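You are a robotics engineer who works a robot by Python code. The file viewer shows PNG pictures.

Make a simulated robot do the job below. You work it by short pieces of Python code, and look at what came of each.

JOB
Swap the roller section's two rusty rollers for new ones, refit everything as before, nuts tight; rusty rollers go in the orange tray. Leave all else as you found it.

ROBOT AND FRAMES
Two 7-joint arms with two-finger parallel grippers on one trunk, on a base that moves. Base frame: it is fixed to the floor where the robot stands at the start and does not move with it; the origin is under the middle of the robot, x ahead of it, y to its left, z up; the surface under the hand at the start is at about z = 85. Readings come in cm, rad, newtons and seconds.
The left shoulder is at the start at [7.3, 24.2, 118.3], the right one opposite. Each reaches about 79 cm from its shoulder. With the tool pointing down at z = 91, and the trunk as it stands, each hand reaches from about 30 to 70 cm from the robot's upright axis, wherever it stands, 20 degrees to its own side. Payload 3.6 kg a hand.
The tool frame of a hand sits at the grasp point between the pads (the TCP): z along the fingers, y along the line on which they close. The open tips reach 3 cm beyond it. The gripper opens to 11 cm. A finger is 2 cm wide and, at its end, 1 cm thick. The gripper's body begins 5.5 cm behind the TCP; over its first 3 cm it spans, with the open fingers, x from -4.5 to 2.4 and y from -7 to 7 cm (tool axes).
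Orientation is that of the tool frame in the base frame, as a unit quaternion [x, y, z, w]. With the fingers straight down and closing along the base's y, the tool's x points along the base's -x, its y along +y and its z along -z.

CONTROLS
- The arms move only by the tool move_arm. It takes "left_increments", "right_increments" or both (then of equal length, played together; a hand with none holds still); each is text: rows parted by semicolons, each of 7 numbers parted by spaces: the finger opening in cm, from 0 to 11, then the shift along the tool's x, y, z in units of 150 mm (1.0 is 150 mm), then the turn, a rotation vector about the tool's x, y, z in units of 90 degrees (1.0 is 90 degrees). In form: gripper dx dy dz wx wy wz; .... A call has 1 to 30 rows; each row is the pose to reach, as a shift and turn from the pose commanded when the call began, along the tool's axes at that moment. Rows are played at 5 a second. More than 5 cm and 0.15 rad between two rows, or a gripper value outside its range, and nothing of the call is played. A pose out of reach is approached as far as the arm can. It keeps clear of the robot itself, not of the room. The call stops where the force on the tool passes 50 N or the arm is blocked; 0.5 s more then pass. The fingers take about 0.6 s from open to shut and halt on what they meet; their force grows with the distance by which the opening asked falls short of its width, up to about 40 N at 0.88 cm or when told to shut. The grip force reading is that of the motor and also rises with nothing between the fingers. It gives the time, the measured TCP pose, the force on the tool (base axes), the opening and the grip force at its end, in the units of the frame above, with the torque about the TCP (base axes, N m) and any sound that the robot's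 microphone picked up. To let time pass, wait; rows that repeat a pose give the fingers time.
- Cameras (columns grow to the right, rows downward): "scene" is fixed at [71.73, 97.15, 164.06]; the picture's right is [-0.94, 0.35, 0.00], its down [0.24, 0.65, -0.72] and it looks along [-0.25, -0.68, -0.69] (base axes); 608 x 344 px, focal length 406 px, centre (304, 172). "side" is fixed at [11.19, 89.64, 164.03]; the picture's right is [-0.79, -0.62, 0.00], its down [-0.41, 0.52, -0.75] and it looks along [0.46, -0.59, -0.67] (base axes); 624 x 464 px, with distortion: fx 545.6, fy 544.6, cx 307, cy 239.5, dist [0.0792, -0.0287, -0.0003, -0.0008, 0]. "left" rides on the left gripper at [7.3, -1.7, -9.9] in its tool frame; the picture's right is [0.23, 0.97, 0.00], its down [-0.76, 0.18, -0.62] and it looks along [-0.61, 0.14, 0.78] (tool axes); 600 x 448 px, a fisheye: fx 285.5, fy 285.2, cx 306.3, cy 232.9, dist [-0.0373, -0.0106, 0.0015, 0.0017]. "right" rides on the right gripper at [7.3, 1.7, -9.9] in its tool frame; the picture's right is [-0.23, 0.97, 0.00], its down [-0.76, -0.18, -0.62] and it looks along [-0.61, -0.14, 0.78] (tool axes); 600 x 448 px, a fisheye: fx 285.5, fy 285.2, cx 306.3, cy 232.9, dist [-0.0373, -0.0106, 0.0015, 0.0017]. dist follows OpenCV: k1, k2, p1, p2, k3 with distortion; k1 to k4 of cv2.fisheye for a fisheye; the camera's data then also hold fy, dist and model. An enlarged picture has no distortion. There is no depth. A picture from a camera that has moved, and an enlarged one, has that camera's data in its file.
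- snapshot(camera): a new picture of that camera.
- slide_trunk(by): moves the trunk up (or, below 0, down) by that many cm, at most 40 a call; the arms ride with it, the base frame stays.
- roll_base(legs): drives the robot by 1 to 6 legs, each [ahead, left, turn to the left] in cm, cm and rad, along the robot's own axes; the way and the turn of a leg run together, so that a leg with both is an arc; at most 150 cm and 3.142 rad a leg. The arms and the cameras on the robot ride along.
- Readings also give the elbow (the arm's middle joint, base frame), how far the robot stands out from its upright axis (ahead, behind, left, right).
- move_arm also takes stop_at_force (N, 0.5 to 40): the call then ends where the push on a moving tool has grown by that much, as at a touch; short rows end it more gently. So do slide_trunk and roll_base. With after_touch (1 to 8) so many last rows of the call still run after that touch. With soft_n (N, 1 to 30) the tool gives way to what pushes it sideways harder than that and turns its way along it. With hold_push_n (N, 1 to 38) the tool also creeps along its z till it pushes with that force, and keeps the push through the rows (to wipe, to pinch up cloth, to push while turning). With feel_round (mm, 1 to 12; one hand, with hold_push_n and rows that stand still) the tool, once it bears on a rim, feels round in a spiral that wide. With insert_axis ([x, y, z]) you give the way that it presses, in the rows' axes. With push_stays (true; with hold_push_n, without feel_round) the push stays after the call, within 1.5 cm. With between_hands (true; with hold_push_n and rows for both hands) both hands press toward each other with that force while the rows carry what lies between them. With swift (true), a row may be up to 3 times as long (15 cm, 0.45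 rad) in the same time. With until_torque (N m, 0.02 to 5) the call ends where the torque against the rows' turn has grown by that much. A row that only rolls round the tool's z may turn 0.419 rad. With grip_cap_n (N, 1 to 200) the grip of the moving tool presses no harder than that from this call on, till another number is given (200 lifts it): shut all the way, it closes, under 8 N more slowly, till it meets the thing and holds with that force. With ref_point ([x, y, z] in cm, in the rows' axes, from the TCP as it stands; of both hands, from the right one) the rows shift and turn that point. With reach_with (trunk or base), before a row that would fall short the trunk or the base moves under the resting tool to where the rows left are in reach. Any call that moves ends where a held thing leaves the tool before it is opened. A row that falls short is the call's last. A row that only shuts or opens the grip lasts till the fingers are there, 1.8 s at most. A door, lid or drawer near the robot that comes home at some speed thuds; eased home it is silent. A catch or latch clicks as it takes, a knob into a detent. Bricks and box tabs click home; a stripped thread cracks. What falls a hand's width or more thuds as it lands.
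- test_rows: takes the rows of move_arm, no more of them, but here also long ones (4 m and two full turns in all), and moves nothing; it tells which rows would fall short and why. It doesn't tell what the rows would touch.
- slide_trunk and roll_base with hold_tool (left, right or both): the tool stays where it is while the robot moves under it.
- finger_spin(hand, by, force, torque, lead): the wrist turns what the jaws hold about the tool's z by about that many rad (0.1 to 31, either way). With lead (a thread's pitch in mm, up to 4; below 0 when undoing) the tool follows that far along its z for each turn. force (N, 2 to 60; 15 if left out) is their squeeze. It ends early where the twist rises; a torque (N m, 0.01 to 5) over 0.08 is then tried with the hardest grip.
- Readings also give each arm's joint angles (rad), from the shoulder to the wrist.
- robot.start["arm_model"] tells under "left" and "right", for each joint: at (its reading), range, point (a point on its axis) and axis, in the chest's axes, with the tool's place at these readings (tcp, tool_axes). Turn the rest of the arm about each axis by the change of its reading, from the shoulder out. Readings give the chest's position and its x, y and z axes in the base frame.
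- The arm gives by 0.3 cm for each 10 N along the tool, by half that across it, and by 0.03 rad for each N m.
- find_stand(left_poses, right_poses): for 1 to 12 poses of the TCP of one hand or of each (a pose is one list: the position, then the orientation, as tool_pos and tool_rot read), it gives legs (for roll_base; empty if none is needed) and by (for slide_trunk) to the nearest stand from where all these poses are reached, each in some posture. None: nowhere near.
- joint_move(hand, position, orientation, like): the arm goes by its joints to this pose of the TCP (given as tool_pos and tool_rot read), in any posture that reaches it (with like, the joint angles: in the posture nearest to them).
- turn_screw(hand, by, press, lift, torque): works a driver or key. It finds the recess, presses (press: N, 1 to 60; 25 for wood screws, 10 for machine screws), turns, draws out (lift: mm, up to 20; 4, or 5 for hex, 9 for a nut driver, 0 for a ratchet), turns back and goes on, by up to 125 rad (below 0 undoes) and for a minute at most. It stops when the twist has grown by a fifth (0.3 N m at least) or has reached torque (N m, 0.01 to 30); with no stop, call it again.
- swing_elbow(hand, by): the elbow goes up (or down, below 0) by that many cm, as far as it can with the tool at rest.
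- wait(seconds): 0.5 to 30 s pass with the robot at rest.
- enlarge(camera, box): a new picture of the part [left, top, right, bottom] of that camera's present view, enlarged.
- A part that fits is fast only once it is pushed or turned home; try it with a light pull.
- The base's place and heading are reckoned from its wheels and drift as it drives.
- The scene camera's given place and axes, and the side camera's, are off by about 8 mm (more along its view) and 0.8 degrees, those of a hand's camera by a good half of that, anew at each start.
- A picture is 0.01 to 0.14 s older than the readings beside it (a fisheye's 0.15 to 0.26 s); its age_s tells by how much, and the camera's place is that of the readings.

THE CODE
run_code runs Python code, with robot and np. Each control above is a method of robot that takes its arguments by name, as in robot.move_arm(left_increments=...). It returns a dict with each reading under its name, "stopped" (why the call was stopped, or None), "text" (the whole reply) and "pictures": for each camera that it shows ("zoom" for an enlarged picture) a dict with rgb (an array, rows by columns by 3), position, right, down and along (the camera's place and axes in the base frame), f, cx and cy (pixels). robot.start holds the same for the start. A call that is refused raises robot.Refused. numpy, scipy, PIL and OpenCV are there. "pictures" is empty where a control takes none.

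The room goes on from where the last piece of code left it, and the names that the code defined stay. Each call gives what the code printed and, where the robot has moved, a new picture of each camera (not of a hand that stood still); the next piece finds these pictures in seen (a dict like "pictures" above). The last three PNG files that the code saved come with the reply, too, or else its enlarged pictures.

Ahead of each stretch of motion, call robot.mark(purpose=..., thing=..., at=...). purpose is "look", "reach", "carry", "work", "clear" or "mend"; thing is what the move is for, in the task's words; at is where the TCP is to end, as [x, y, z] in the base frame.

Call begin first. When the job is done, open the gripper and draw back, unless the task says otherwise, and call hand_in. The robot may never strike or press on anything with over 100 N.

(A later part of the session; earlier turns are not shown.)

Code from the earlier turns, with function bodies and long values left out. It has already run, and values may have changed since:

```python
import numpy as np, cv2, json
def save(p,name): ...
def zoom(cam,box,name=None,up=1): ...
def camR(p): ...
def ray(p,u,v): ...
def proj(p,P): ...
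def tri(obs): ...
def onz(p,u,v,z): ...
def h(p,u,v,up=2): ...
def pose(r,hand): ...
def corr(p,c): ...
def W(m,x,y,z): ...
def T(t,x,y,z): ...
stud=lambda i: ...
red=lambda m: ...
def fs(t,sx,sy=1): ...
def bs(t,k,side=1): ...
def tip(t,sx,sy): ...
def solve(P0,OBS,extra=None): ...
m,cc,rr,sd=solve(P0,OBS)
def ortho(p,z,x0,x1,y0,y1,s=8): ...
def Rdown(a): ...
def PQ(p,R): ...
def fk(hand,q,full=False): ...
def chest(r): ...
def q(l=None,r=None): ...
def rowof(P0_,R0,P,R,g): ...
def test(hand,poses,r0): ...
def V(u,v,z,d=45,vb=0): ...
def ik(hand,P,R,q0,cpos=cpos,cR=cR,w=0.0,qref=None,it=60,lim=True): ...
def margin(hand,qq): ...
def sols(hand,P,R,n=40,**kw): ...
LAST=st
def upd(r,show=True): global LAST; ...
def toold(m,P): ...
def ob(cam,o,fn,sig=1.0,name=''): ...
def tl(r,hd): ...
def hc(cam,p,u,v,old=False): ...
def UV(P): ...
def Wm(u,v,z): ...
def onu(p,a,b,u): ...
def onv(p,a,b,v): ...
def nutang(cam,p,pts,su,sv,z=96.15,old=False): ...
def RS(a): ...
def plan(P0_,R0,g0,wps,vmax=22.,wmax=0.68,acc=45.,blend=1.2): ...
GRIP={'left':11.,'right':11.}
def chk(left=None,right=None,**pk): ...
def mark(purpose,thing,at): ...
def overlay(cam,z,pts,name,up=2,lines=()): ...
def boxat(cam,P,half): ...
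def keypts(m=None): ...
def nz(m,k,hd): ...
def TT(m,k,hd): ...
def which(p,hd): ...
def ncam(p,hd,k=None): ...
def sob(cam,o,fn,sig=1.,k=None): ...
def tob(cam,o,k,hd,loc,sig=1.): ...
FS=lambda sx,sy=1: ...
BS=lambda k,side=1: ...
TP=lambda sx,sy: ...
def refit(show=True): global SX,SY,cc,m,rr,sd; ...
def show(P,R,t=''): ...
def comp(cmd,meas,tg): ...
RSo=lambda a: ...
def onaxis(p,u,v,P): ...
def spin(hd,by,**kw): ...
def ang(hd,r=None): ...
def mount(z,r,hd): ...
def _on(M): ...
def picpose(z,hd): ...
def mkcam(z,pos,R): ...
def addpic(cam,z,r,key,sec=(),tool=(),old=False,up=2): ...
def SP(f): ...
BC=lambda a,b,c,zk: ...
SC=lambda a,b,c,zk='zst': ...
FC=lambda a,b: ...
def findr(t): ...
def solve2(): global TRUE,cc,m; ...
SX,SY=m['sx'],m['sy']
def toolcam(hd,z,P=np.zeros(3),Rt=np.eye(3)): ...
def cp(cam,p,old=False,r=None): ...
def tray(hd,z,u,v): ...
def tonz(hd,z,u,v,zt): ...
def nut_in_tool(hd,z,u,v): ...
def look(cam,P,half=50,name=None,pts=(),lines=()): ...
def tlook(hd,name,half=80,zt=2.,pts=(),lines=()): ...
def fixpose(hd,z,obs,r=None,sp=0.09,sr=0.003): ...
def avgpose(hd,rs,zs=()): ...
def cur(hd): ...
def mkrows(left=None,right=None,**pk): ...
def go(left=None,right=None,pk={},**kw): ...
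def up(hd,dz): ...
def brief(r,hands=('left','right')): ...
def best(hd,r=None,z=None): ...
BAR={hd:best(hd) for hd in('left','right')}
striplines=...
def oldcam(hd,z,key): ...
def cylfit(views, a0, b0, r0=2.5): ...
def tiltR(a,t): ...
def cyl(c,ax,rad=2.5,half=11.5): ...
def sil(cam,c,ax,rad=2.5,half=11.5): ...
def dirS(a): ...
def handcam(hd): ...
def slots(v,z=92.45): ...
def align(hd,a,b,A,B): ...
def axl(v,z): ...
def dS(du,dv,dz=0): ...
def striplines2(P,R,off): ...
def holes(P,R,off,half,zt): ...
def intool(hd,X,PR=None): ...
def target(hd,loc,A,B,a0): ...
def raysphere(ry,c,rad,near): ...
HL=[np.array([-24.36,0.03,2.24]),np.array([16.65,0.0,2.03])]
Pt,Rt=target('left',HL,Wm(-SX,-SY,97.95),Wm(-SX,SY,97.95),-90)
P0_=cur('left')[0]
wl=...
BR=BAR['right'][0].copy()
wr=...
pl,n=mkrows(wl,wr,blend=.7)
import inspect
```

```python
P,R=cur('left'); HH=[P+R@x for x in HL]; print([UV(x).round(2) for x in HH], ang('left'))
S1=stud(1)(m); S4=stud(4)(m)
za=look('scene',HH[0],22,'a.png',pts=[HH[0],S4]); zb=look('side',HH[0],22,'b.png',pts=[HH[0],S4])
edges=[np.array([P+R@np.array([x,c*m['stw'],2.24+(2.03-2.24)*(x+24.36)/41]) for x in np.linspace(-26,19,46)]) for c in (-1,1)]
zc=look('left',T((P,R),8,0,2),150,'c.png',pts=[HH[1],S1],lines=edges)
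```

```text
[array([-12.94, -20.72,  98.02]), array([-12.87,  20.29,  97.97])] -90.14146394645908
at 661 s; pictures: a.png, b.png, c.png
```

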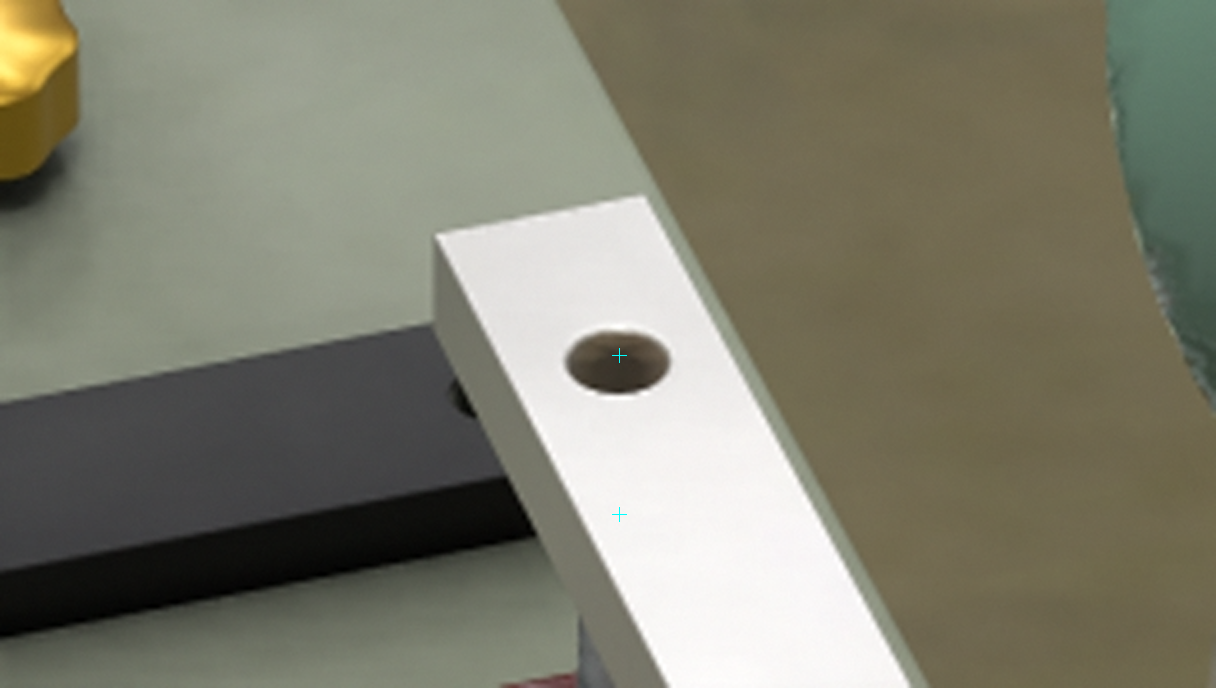

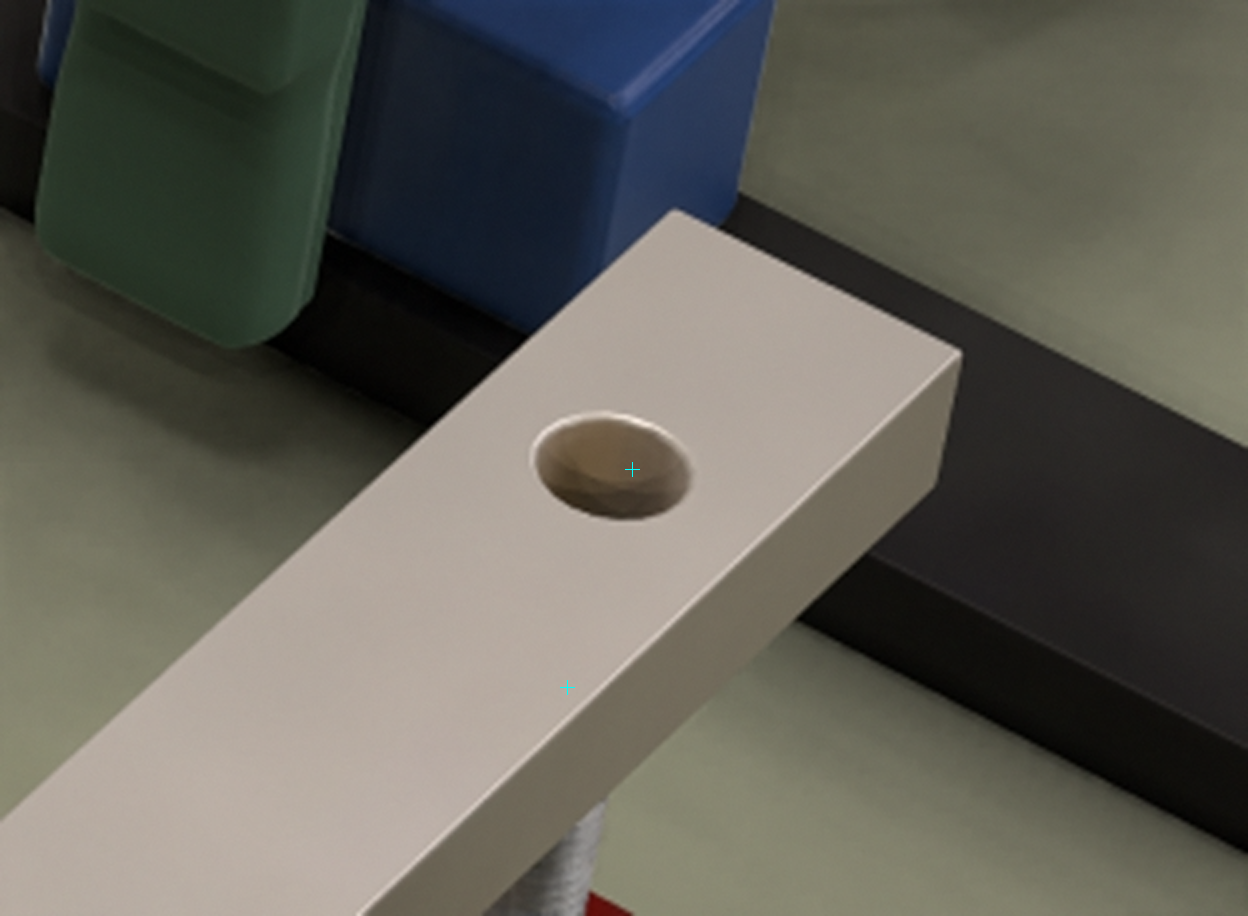

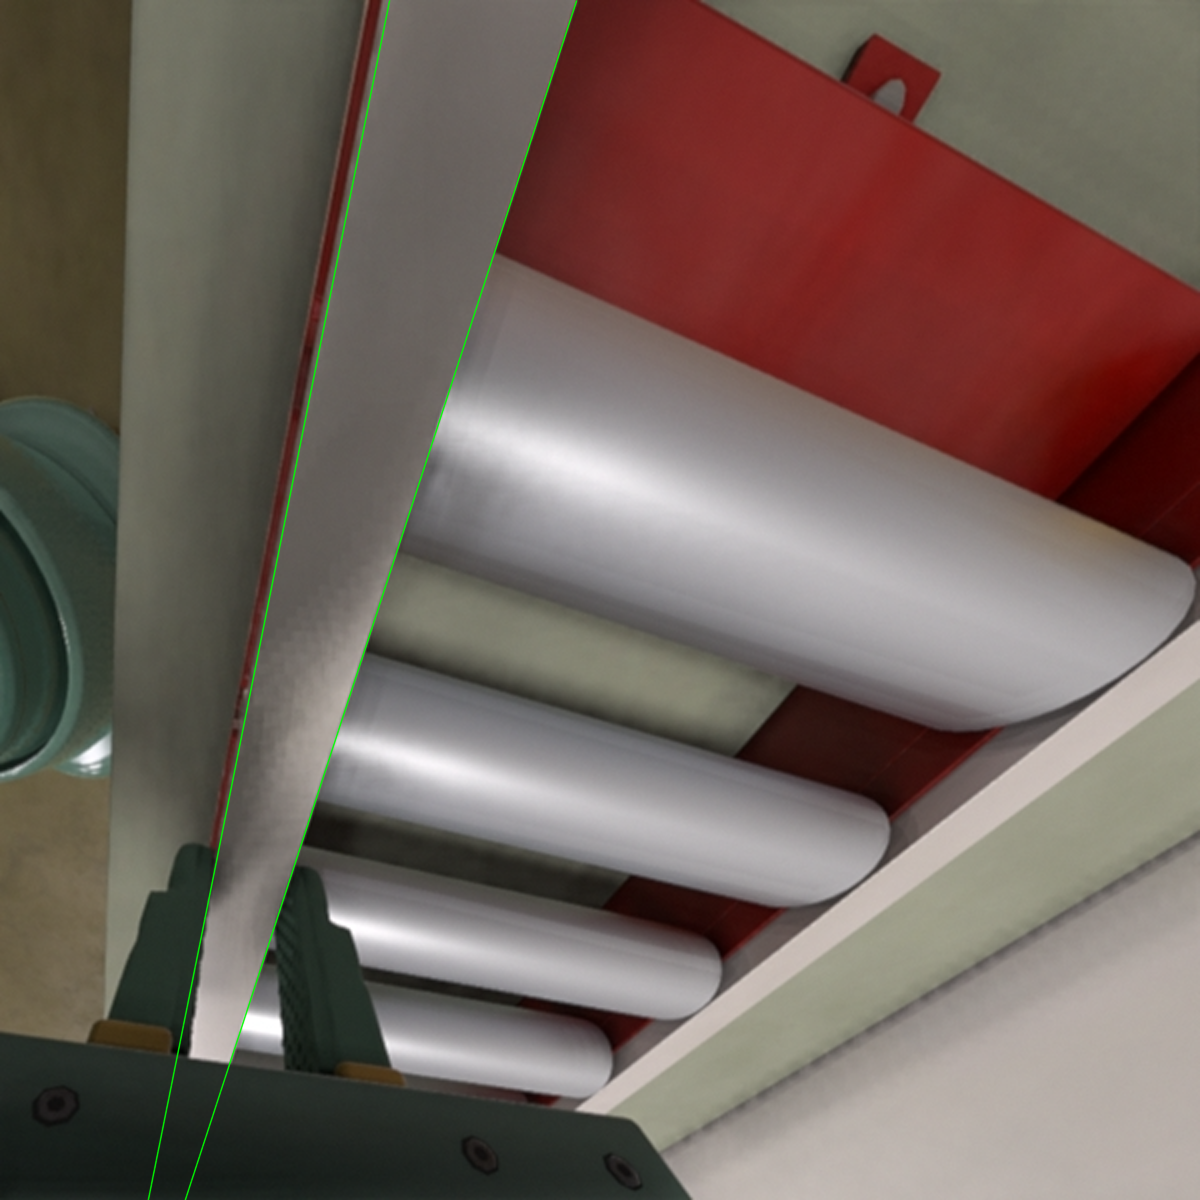

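```python
X,e=tri([hc('scene',za,618,361),hc('side',zb,612,465)]); print(UV(X).round(2),e, UV(S4).round(2))
zd=look('side',Wm(-SX,12,98),45,'a.png',pts=[HH[1],S1],lines=edges)
ze=look('scene',Wm(-SX,16,98),60,'b.png',pts=[HH[1],S1],lines=edges)
zf=look('right',Wm(-SX,-20,97),90,'c.png',pts=[HH[0],S4],lines=edges)
```

```text
[-12.87 -20.56  98.1 ] [0.02, 0.02] [-12.89 -20.5   96.24]
at 661 s; pictures: a.png, b.png, c.png
```

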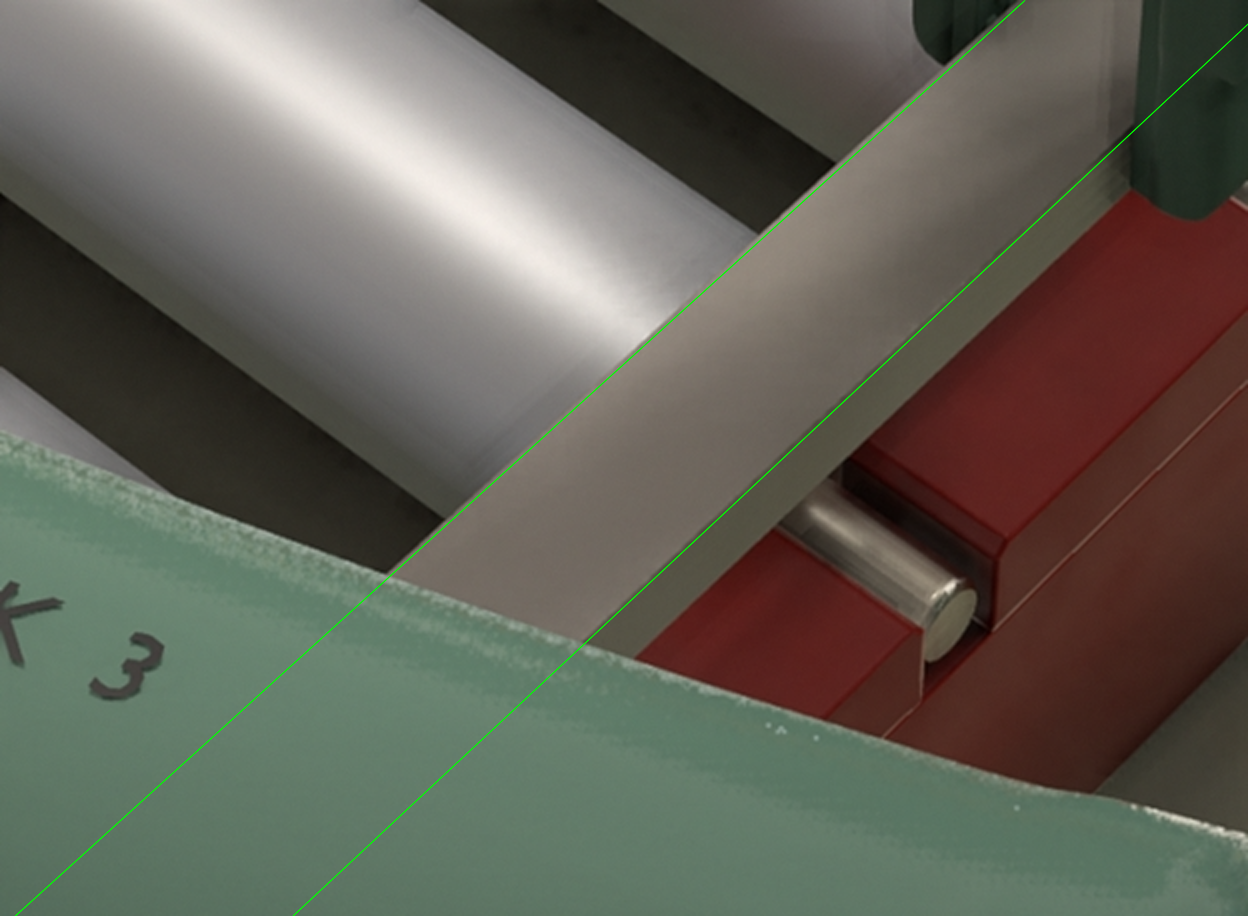

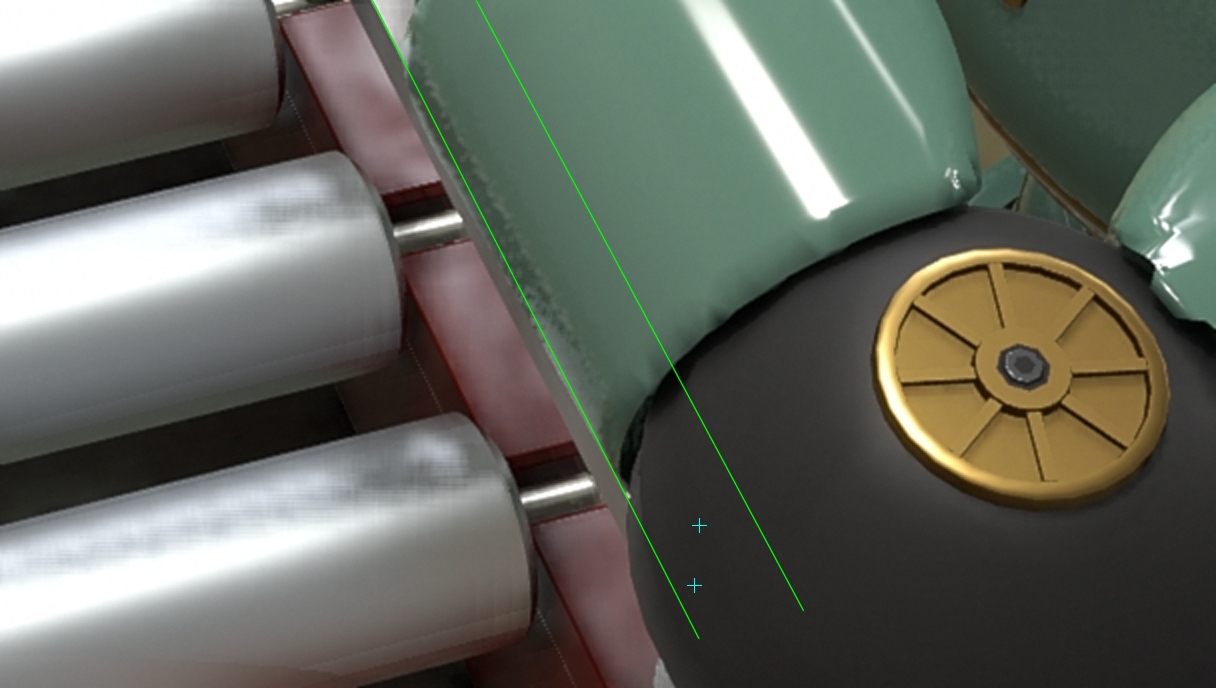

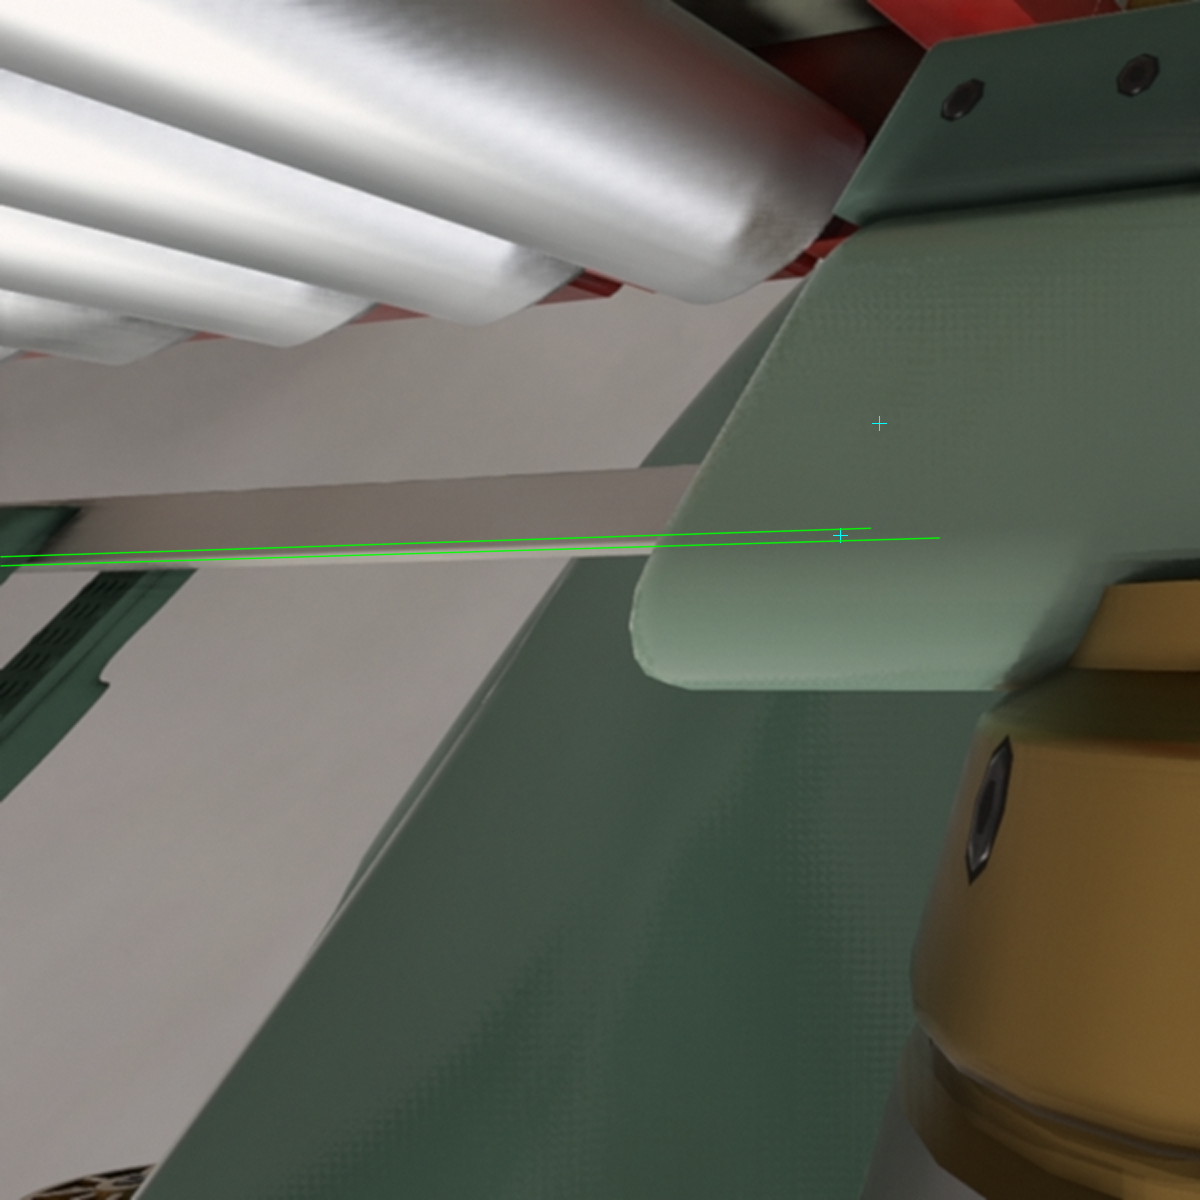

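```python
P,R=cur('left'); M0=np.array(LAST['left_torque']) if 'left_torque' in LAST else None
print([k for k in LAST if 'left' in k])
mark('carry','near keeper strip',P+dS(-.02,.05,-4.4))
r=go([dict(p=P+dS(-.02,.05,-1.35),v=2.5)],None,stop_at_force=6)
P,R=cur('left'); HH=[P+R@x for x in HL]
za=look('scene',HH[0],22,'a.png',pts=[HH[0],S4]); zb=look('side',HH[0],22,'b.png',pts=[HH[0],S4])
print([UV(x).round(2) for x in HH])
```

```text
['left_tool_pos', 'left_tool_rot', 'left_contact_force', 'left_moment', 'left_gripper_width', 'left_finger_force', 'left_joint angles', 'left_elbow', "left joints allow a turn about the tool's z of", 'trunk travel left (down, up)']
3 rows
t 661.5 stopped: None
  left uvz [-12.96   3.72  98.89] a,tilt [-90.11  -0.34  -0.17] F [1.2, 0.3, -3.4] M [0.12, -0.04, -0.07] w 2.15 gf 40.0 q [ 1.61  0.36 -1.47  2.19  2.22 -2.07  0.94]
[array([-12.98, -20.65,  96.8 ]), array([-12.93,  20.36,  96.76])]
at 661 s; pictures: scene, left, side, a.png, b.png
```

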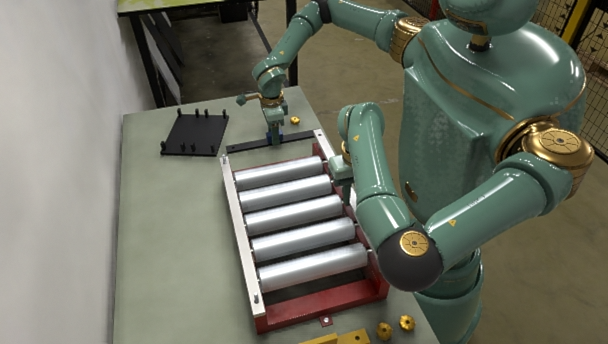

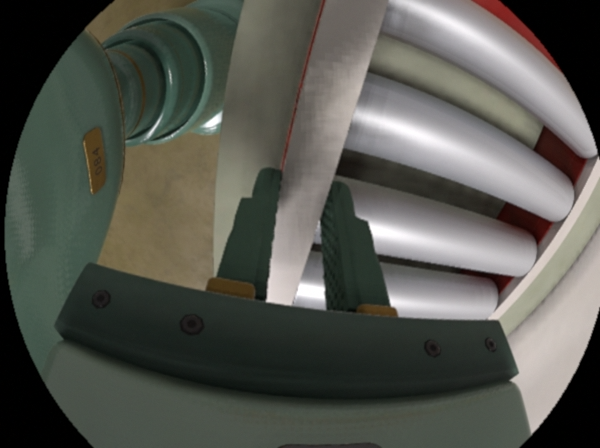

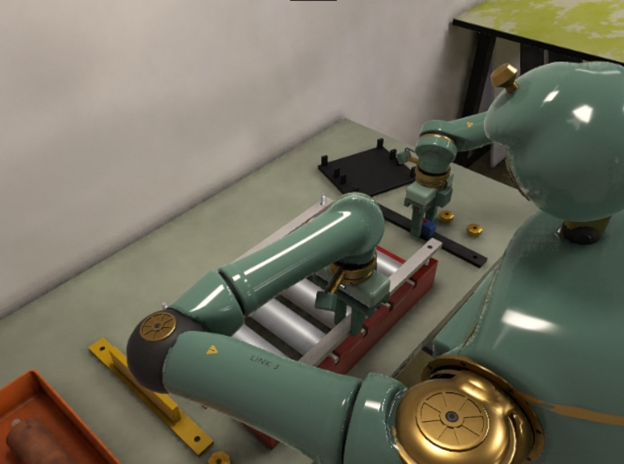

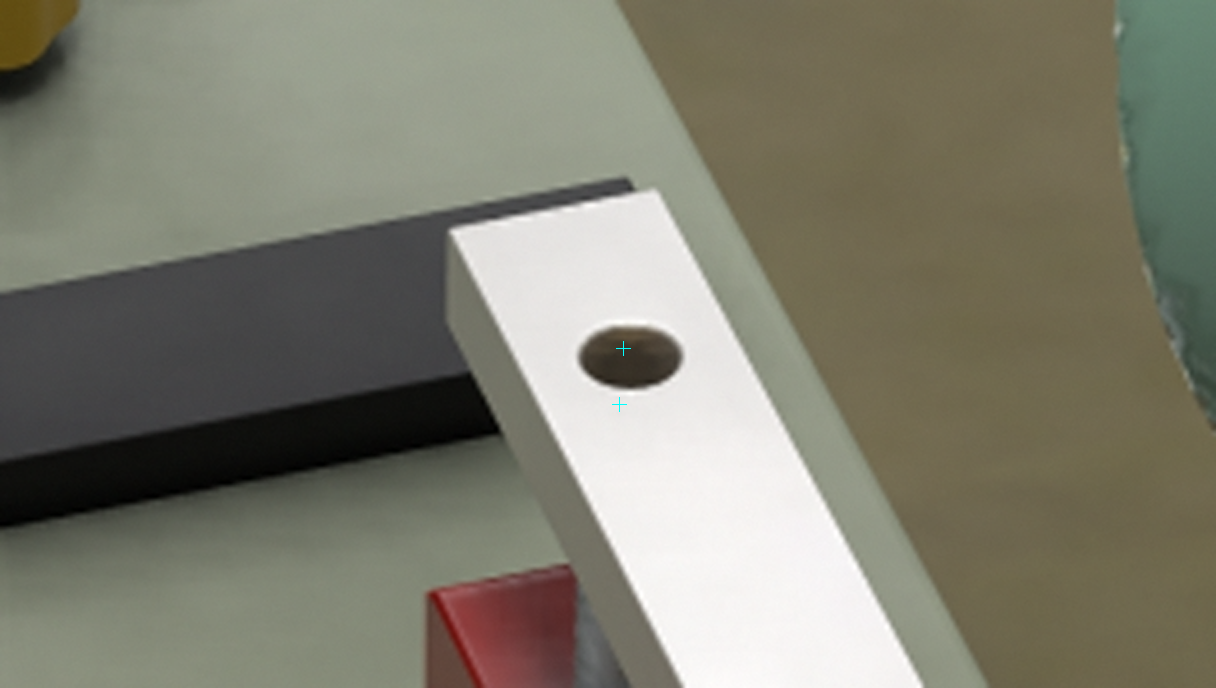

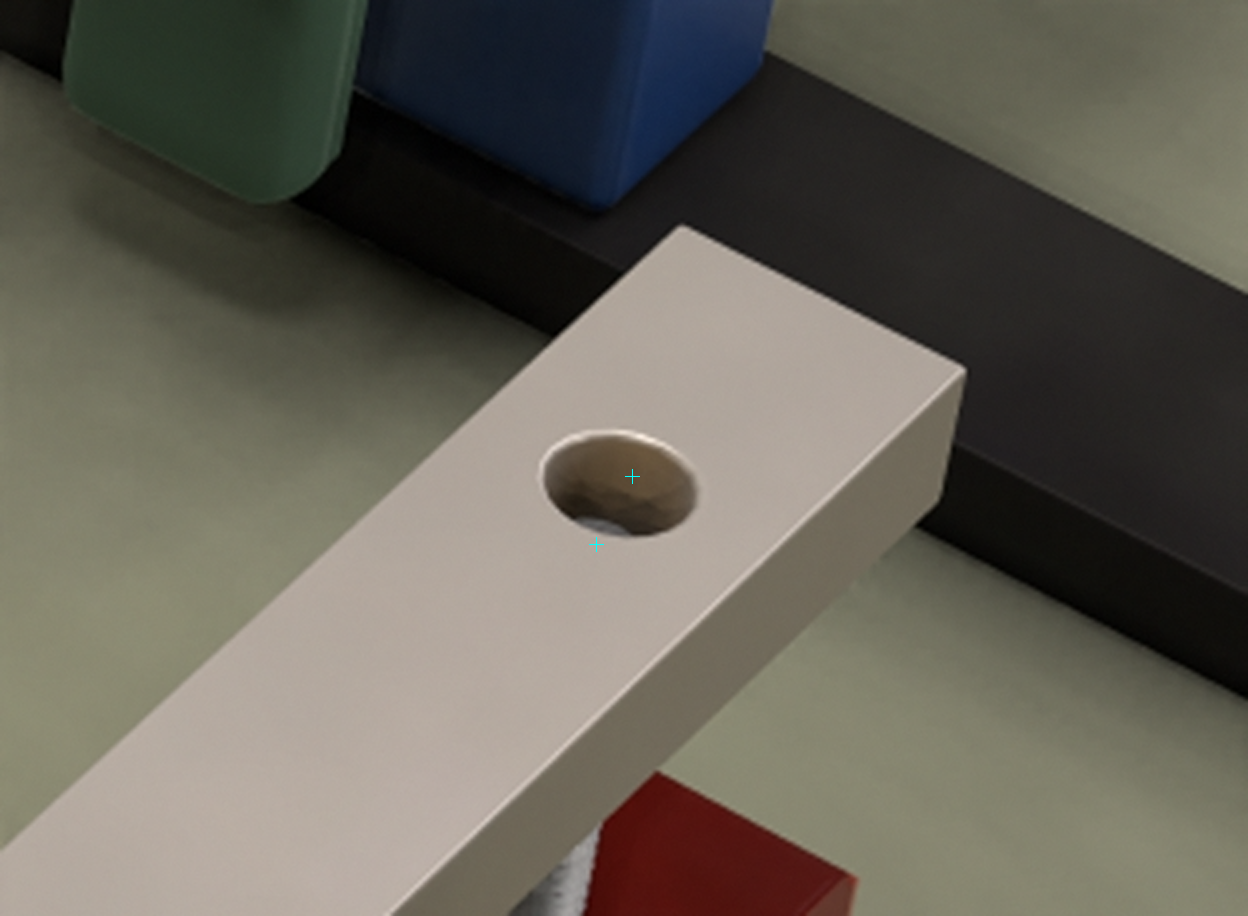

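```python
P,R=cur('left')
r=go([dict(p=P+dS(.06,0,-3.3),v=2.5)],None,stop_at_force=7)
P,R=cur('left'); HH=[P+R@x for x in HL]
za=look('scene',Wm(-SX,-SY,94),26,'a.png',pts=[Wm(-SX,-SY,m['zst']),S4],lines=striplines(-1)); zb=look('side',Wm(-SX,8,94),60,'b.png',pts=[HH[0],S4],lines=striplines(-1))
print([UV(x).round(2) for x in HH])
```

```text
7 rows
t 663.2 stopped: None
  left uvz [-12.88   3.84  95.61] a,tilt [-90.09  -0.35  -0.08] F [0.6, 0.0, -1.0] M [0.13, -0.05, 0.0] w 2.15 gf 40.3 q [ 1.51  0.36 -1.48  2.18  2.12 -2.08  0.92]
[array([-12.89, -20.53,  93.52]), array([-12.86,  20.48,  93.48])]
at 663 s; pictures: scene, left, side, a.png, b.png
```

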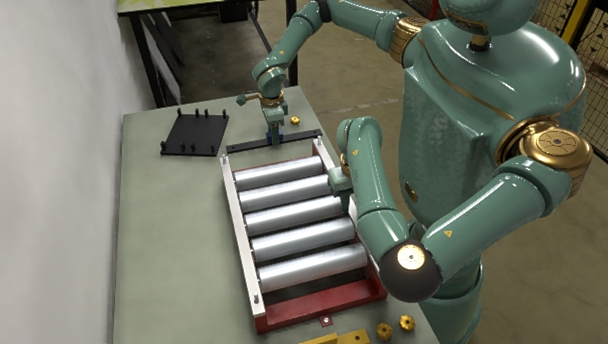

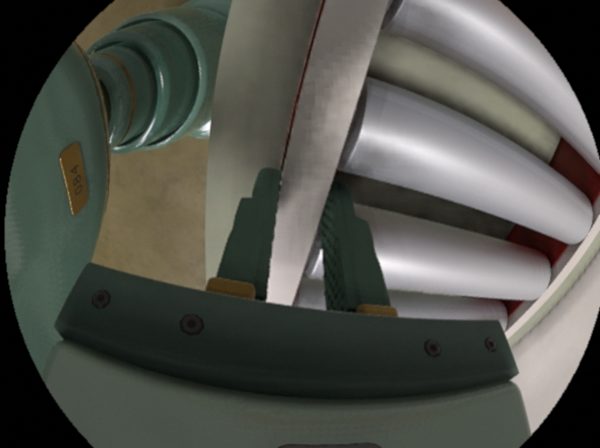

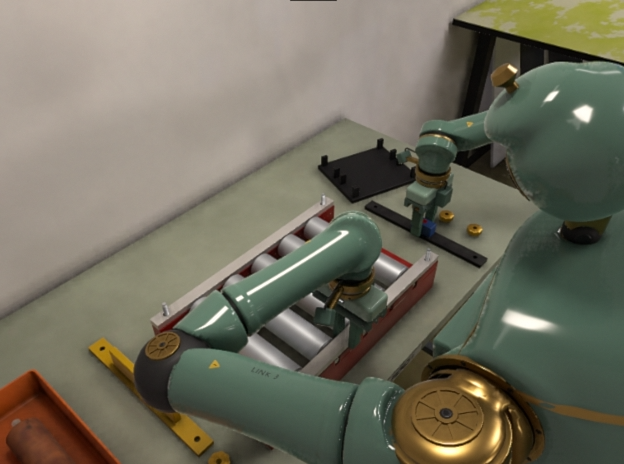

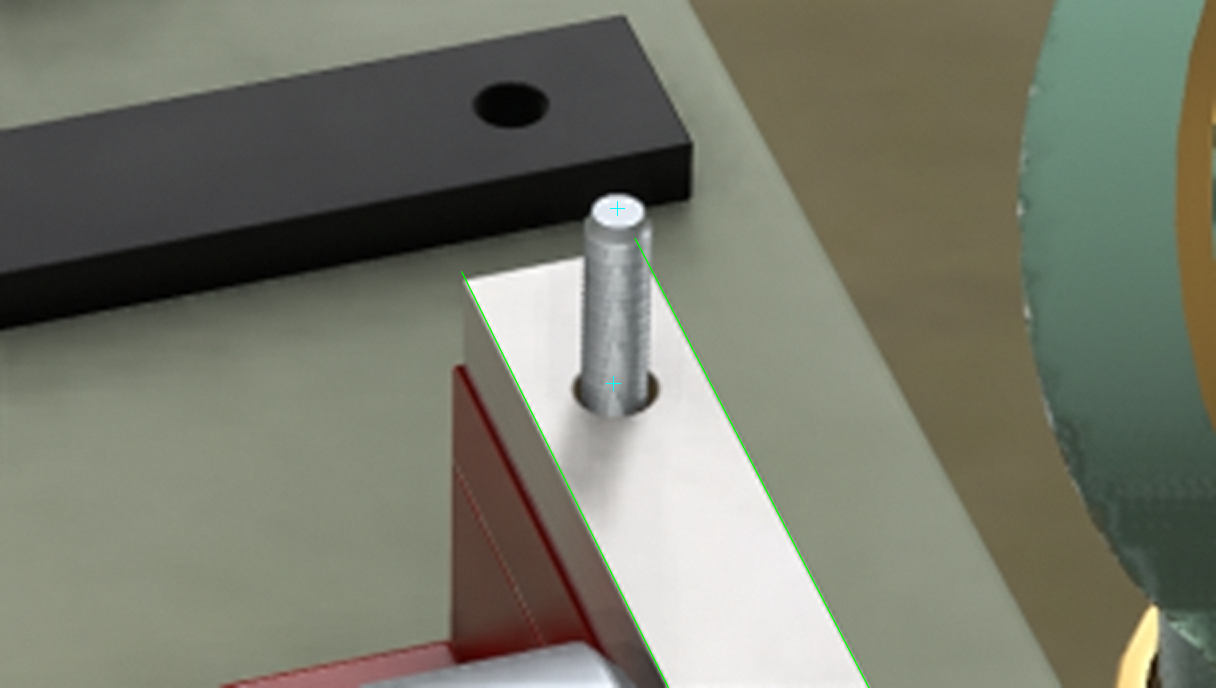

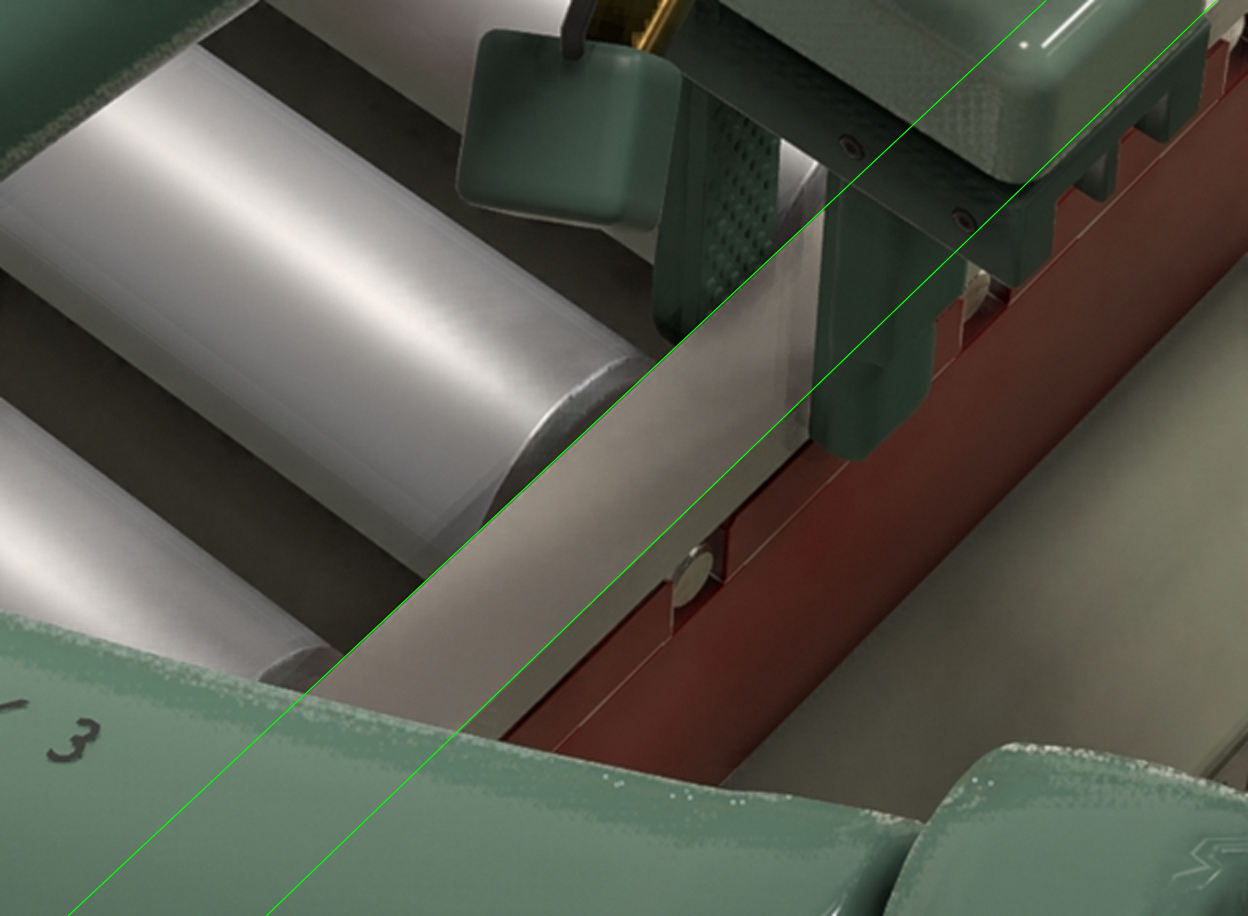

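```python
print(BAR, UV(BAR['right']) if not isinstance(BAR['right'],dict) else '')
zb=85.97
z1=look('scene',Wm(-3.33,-35.44,zb),60,'a.png',pts=[Wm(-3.33+s*SX,-35.44,zb) for s in(-1,1)])
z2=look('side',Wm(-3.33,-35.44,zb),66,'b.png',pts=[Wm(-3.33+s*SX,-35.44,zb) for s in(-1,1)])
z3=look('side',Wm(8.4,29.6,zb),80,'c.png',pts=[Wm(8.4+s*SX,29.6,zb) for s in(-1,1)])
```

```text
Traceback (most recent call last):
  File "code84", line 1, in <module>
    print(BAR, UV(BAR['right']) if not isinstance(BAR['right'],dict) else '')
               ~~^^^^^^^^^^^^^^
  File "code19", line 49, in UV
    c,s=np.cos(m['yaw']),np.sin(m['yaw']); d=np.array(P)[:2]-[m['x0'],m['y0']]; return np.array([c*d[0]+s*d[1],-s*d[0]+c*d[1],P[2]])
                                             ~~~~~~~~^^^
ValueError: setting an array element with a sequence. The requested array has an inhomogeneous shape after 2 dimensions. The detected shape was (2, 3) + inhomogeneous part.
at 663 s; pictures: none, as the robot has not moved
```

```python
zb_=85.97
z1=look('scene',Wm(-3.33,-35.44,zb_),60,'a.png',pts=[Wm(-3.33+s*SX,-35.44,zb_) for s in(-1,1)])
z2=look('side',Wm(-3.33,-35.44,zb_),66,'b.png',pts=[Wm(-3.33+s*SX,-35.44,zb_) for s in(-1,1)])
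z3=look('side',Wm(8.4,29.6,zb_),80,'c.png',pts=[Wm(8.4+s*SX,29.6,zb_) for s in(-1,1)])
```

```text
at 663 s; pictures: a.png, b.png, c.png
```

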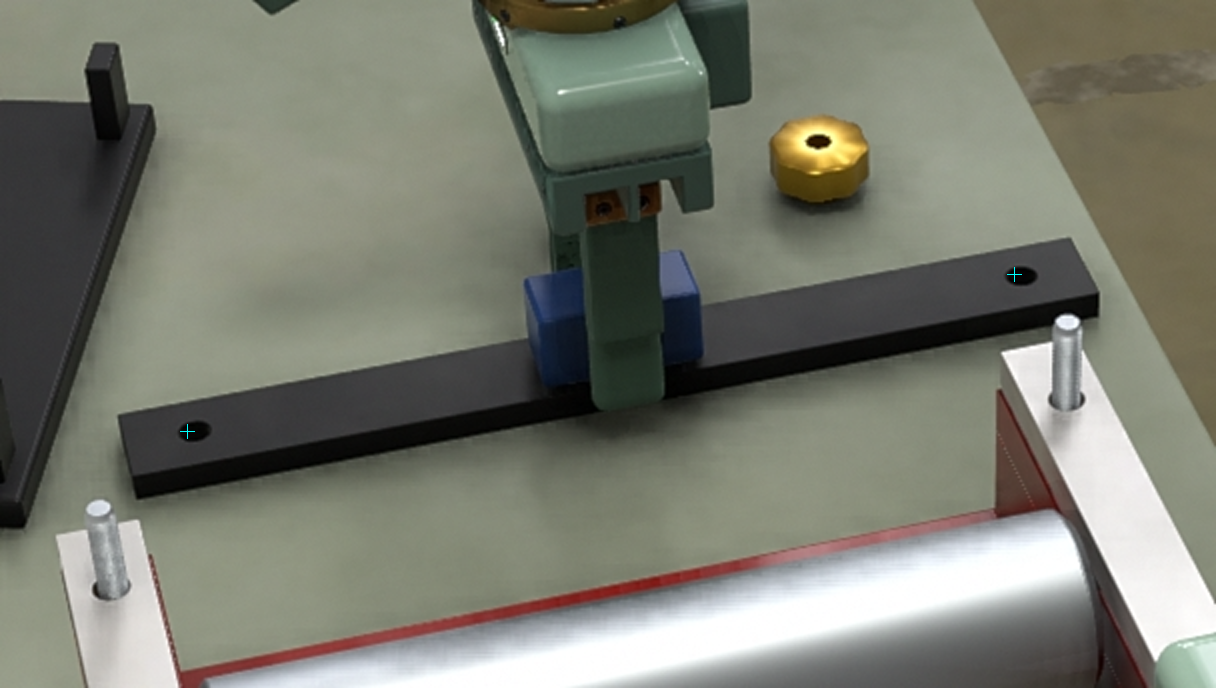

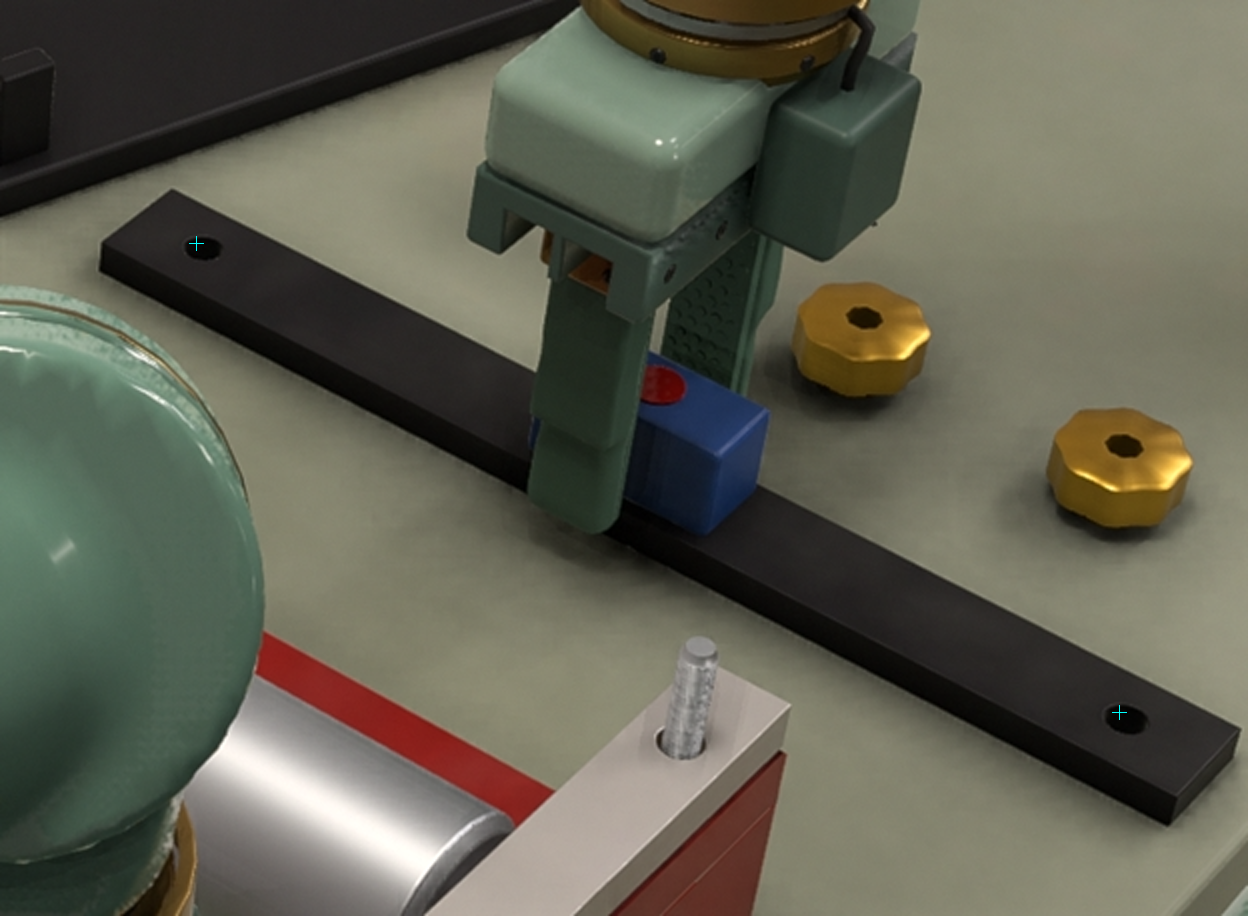

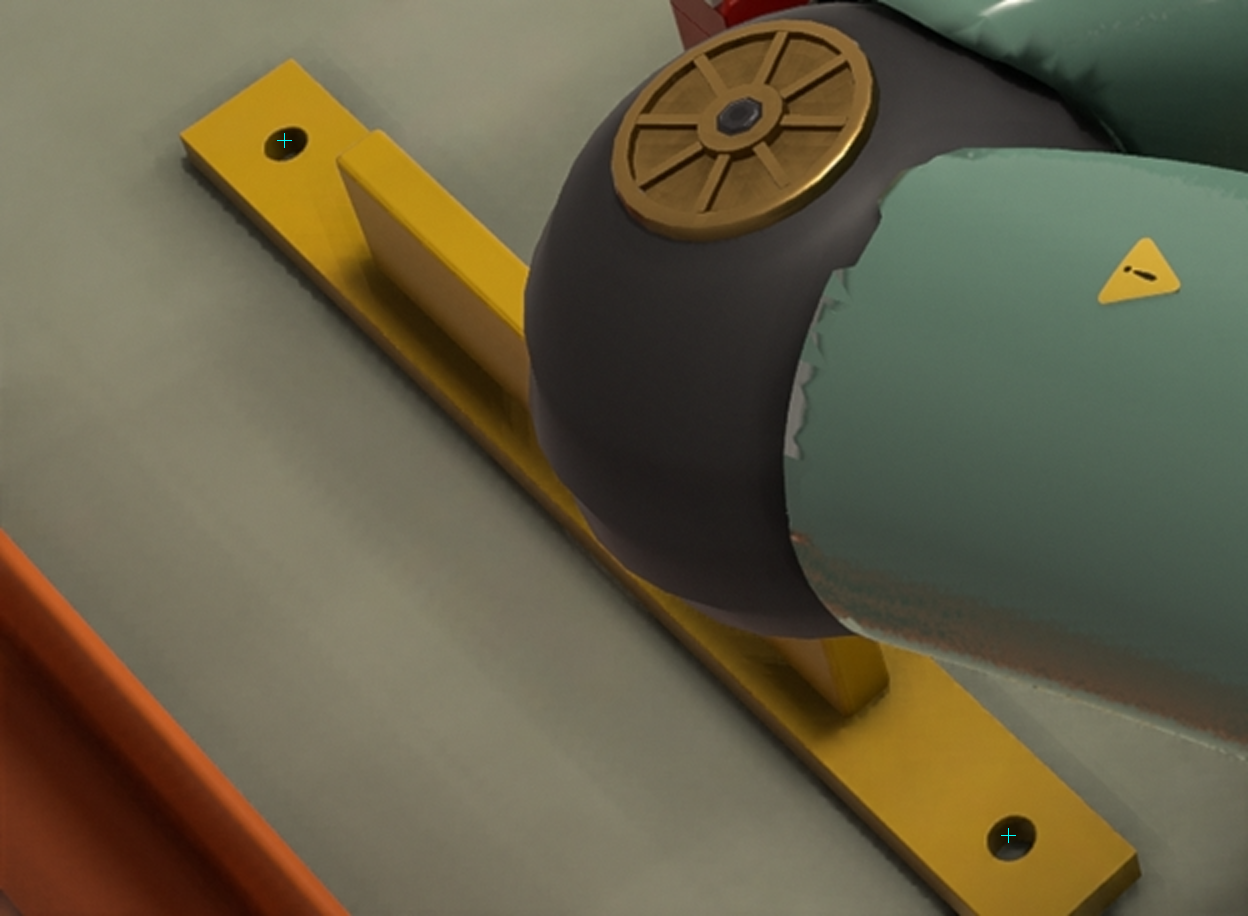

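```python
KB=[tri([hc('scene',z1,1020,275.5),hc('side',z2,1125.5,718.5)]),tri([hc('scene',z1,194,431.5),hc('side',z2,203,248)])]
for X,e in KB: print(UV(X).round(2),e)
KB2=[onz(*hc('side',z2,1125.5,718.5),85.95),onz(*hc('side',z2,203,248),85.95)]; print([UV(x).round(2) for x in KB2])
YB=[onz(*hc('side',z3,1011.5,838),85.95),onz(*hc('side',z3,286,143.5),85.95)]; print([UV(x).round(2) for x in YB], np.linalg.norm(YB[0]-YB[1]))
Pr,Rr=cur('right'); print(UV(Pr), [intool('right',X).round(2) for X,e in KB])
```

```text
[-16.41 -35.45  85.88] [0.01, 0.01]
[  9.37 -35.47  85.89] [0.01, 0.01]
[array([-16.43, -35.39,  85.95]), array([  9.33, -35.42,  85.95])]
[array([-4.58, 29.59, 85.95]), array([21.2 , 29.63, 85.95])] 25.77731168834926
[ -3.35 -35.54  89.33] [array([-13.07,   0.  ,   3.42]), array([12.71, -0.15,  3.48])]
at 663 s; pictures: none, as the robot has not moved
```

```python
Pg=Wm(-3.48,-35.46,89.3); Pl,Rl=cur('left')
mark('reach','black clamp bar',Pg)
r=go([dict(g=3.3,hold=3),dict(p=Pl+[0,0,2.0],v=5)],[dict(p=Pg,R=RS(-180.05),g=3.0,hold=1),dict(g=0,hold=3)])
HK=[intool('right',X) for X,e in KB]; print(np.round(HK,2))
HK=[np.array([x[0],0,x[2]-.03]) for x in HK]
A,B=[Wm(s*SX,-SY,97.85) for s in(-1,1)]
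Pt,Rt=target('right',HK,A,B,-180); show(Pt,Rt)
Pr,Rr=cur('right'); Pl,Rl=cur('left'); BL=Wm(8.31,29.61,89.3)
wr=[dict(p=Pr+[0,0,3],v=8),dict(p=Pr+dS(.5,1,13.2)),dict(p=Pt+[0,0,1.5],R=Rt),dict(p=Pt,v=3)]
wl=[dict(p=Pl+[0,0,4.2],v=10),dict(p=Wm(0,17,102),R=RS(-40)),dict(p=Wm(8.31,29.61,101.5),R=RS(0),g=3.6),dict(p=BL+[0,0,5]),dict(p=BL,v=7)]
chk(wl,wr,blend=.8);
```

```text
6 rows
t 665.2 stopped: None
  left uvz [-12.96   3.85  97.52] a,tilt [-90.1   -0.35  -0.21] F [-0.3, 0.5, -0.8] M [-0.02, 0.02, 0.02] w 3.25 gf 0.0 q [ 1.57  0.36 -1.47  2.19  2.18 -2.07  0.93]
  right uvz [ -3.45 -35.48  89.22] a,tilt [-179.85    0.06   -0.05] F [-1.1, -0.6, 0.6] M [0.01, -0.05, -0.02] w 2.33 gf 40.0 q [ 1.82  1.21 -2.    1.98 -2.11  1.47  0.36]
[[-12.96  -0.06   3.33]
 [ 12.81   0.03   3.35]]
 [  0.07 -20.5  101.16] [-180.      0.05    0.  ]
21 rows: every row is in reach
at 665 s; pictures: scene, right, left, side
```

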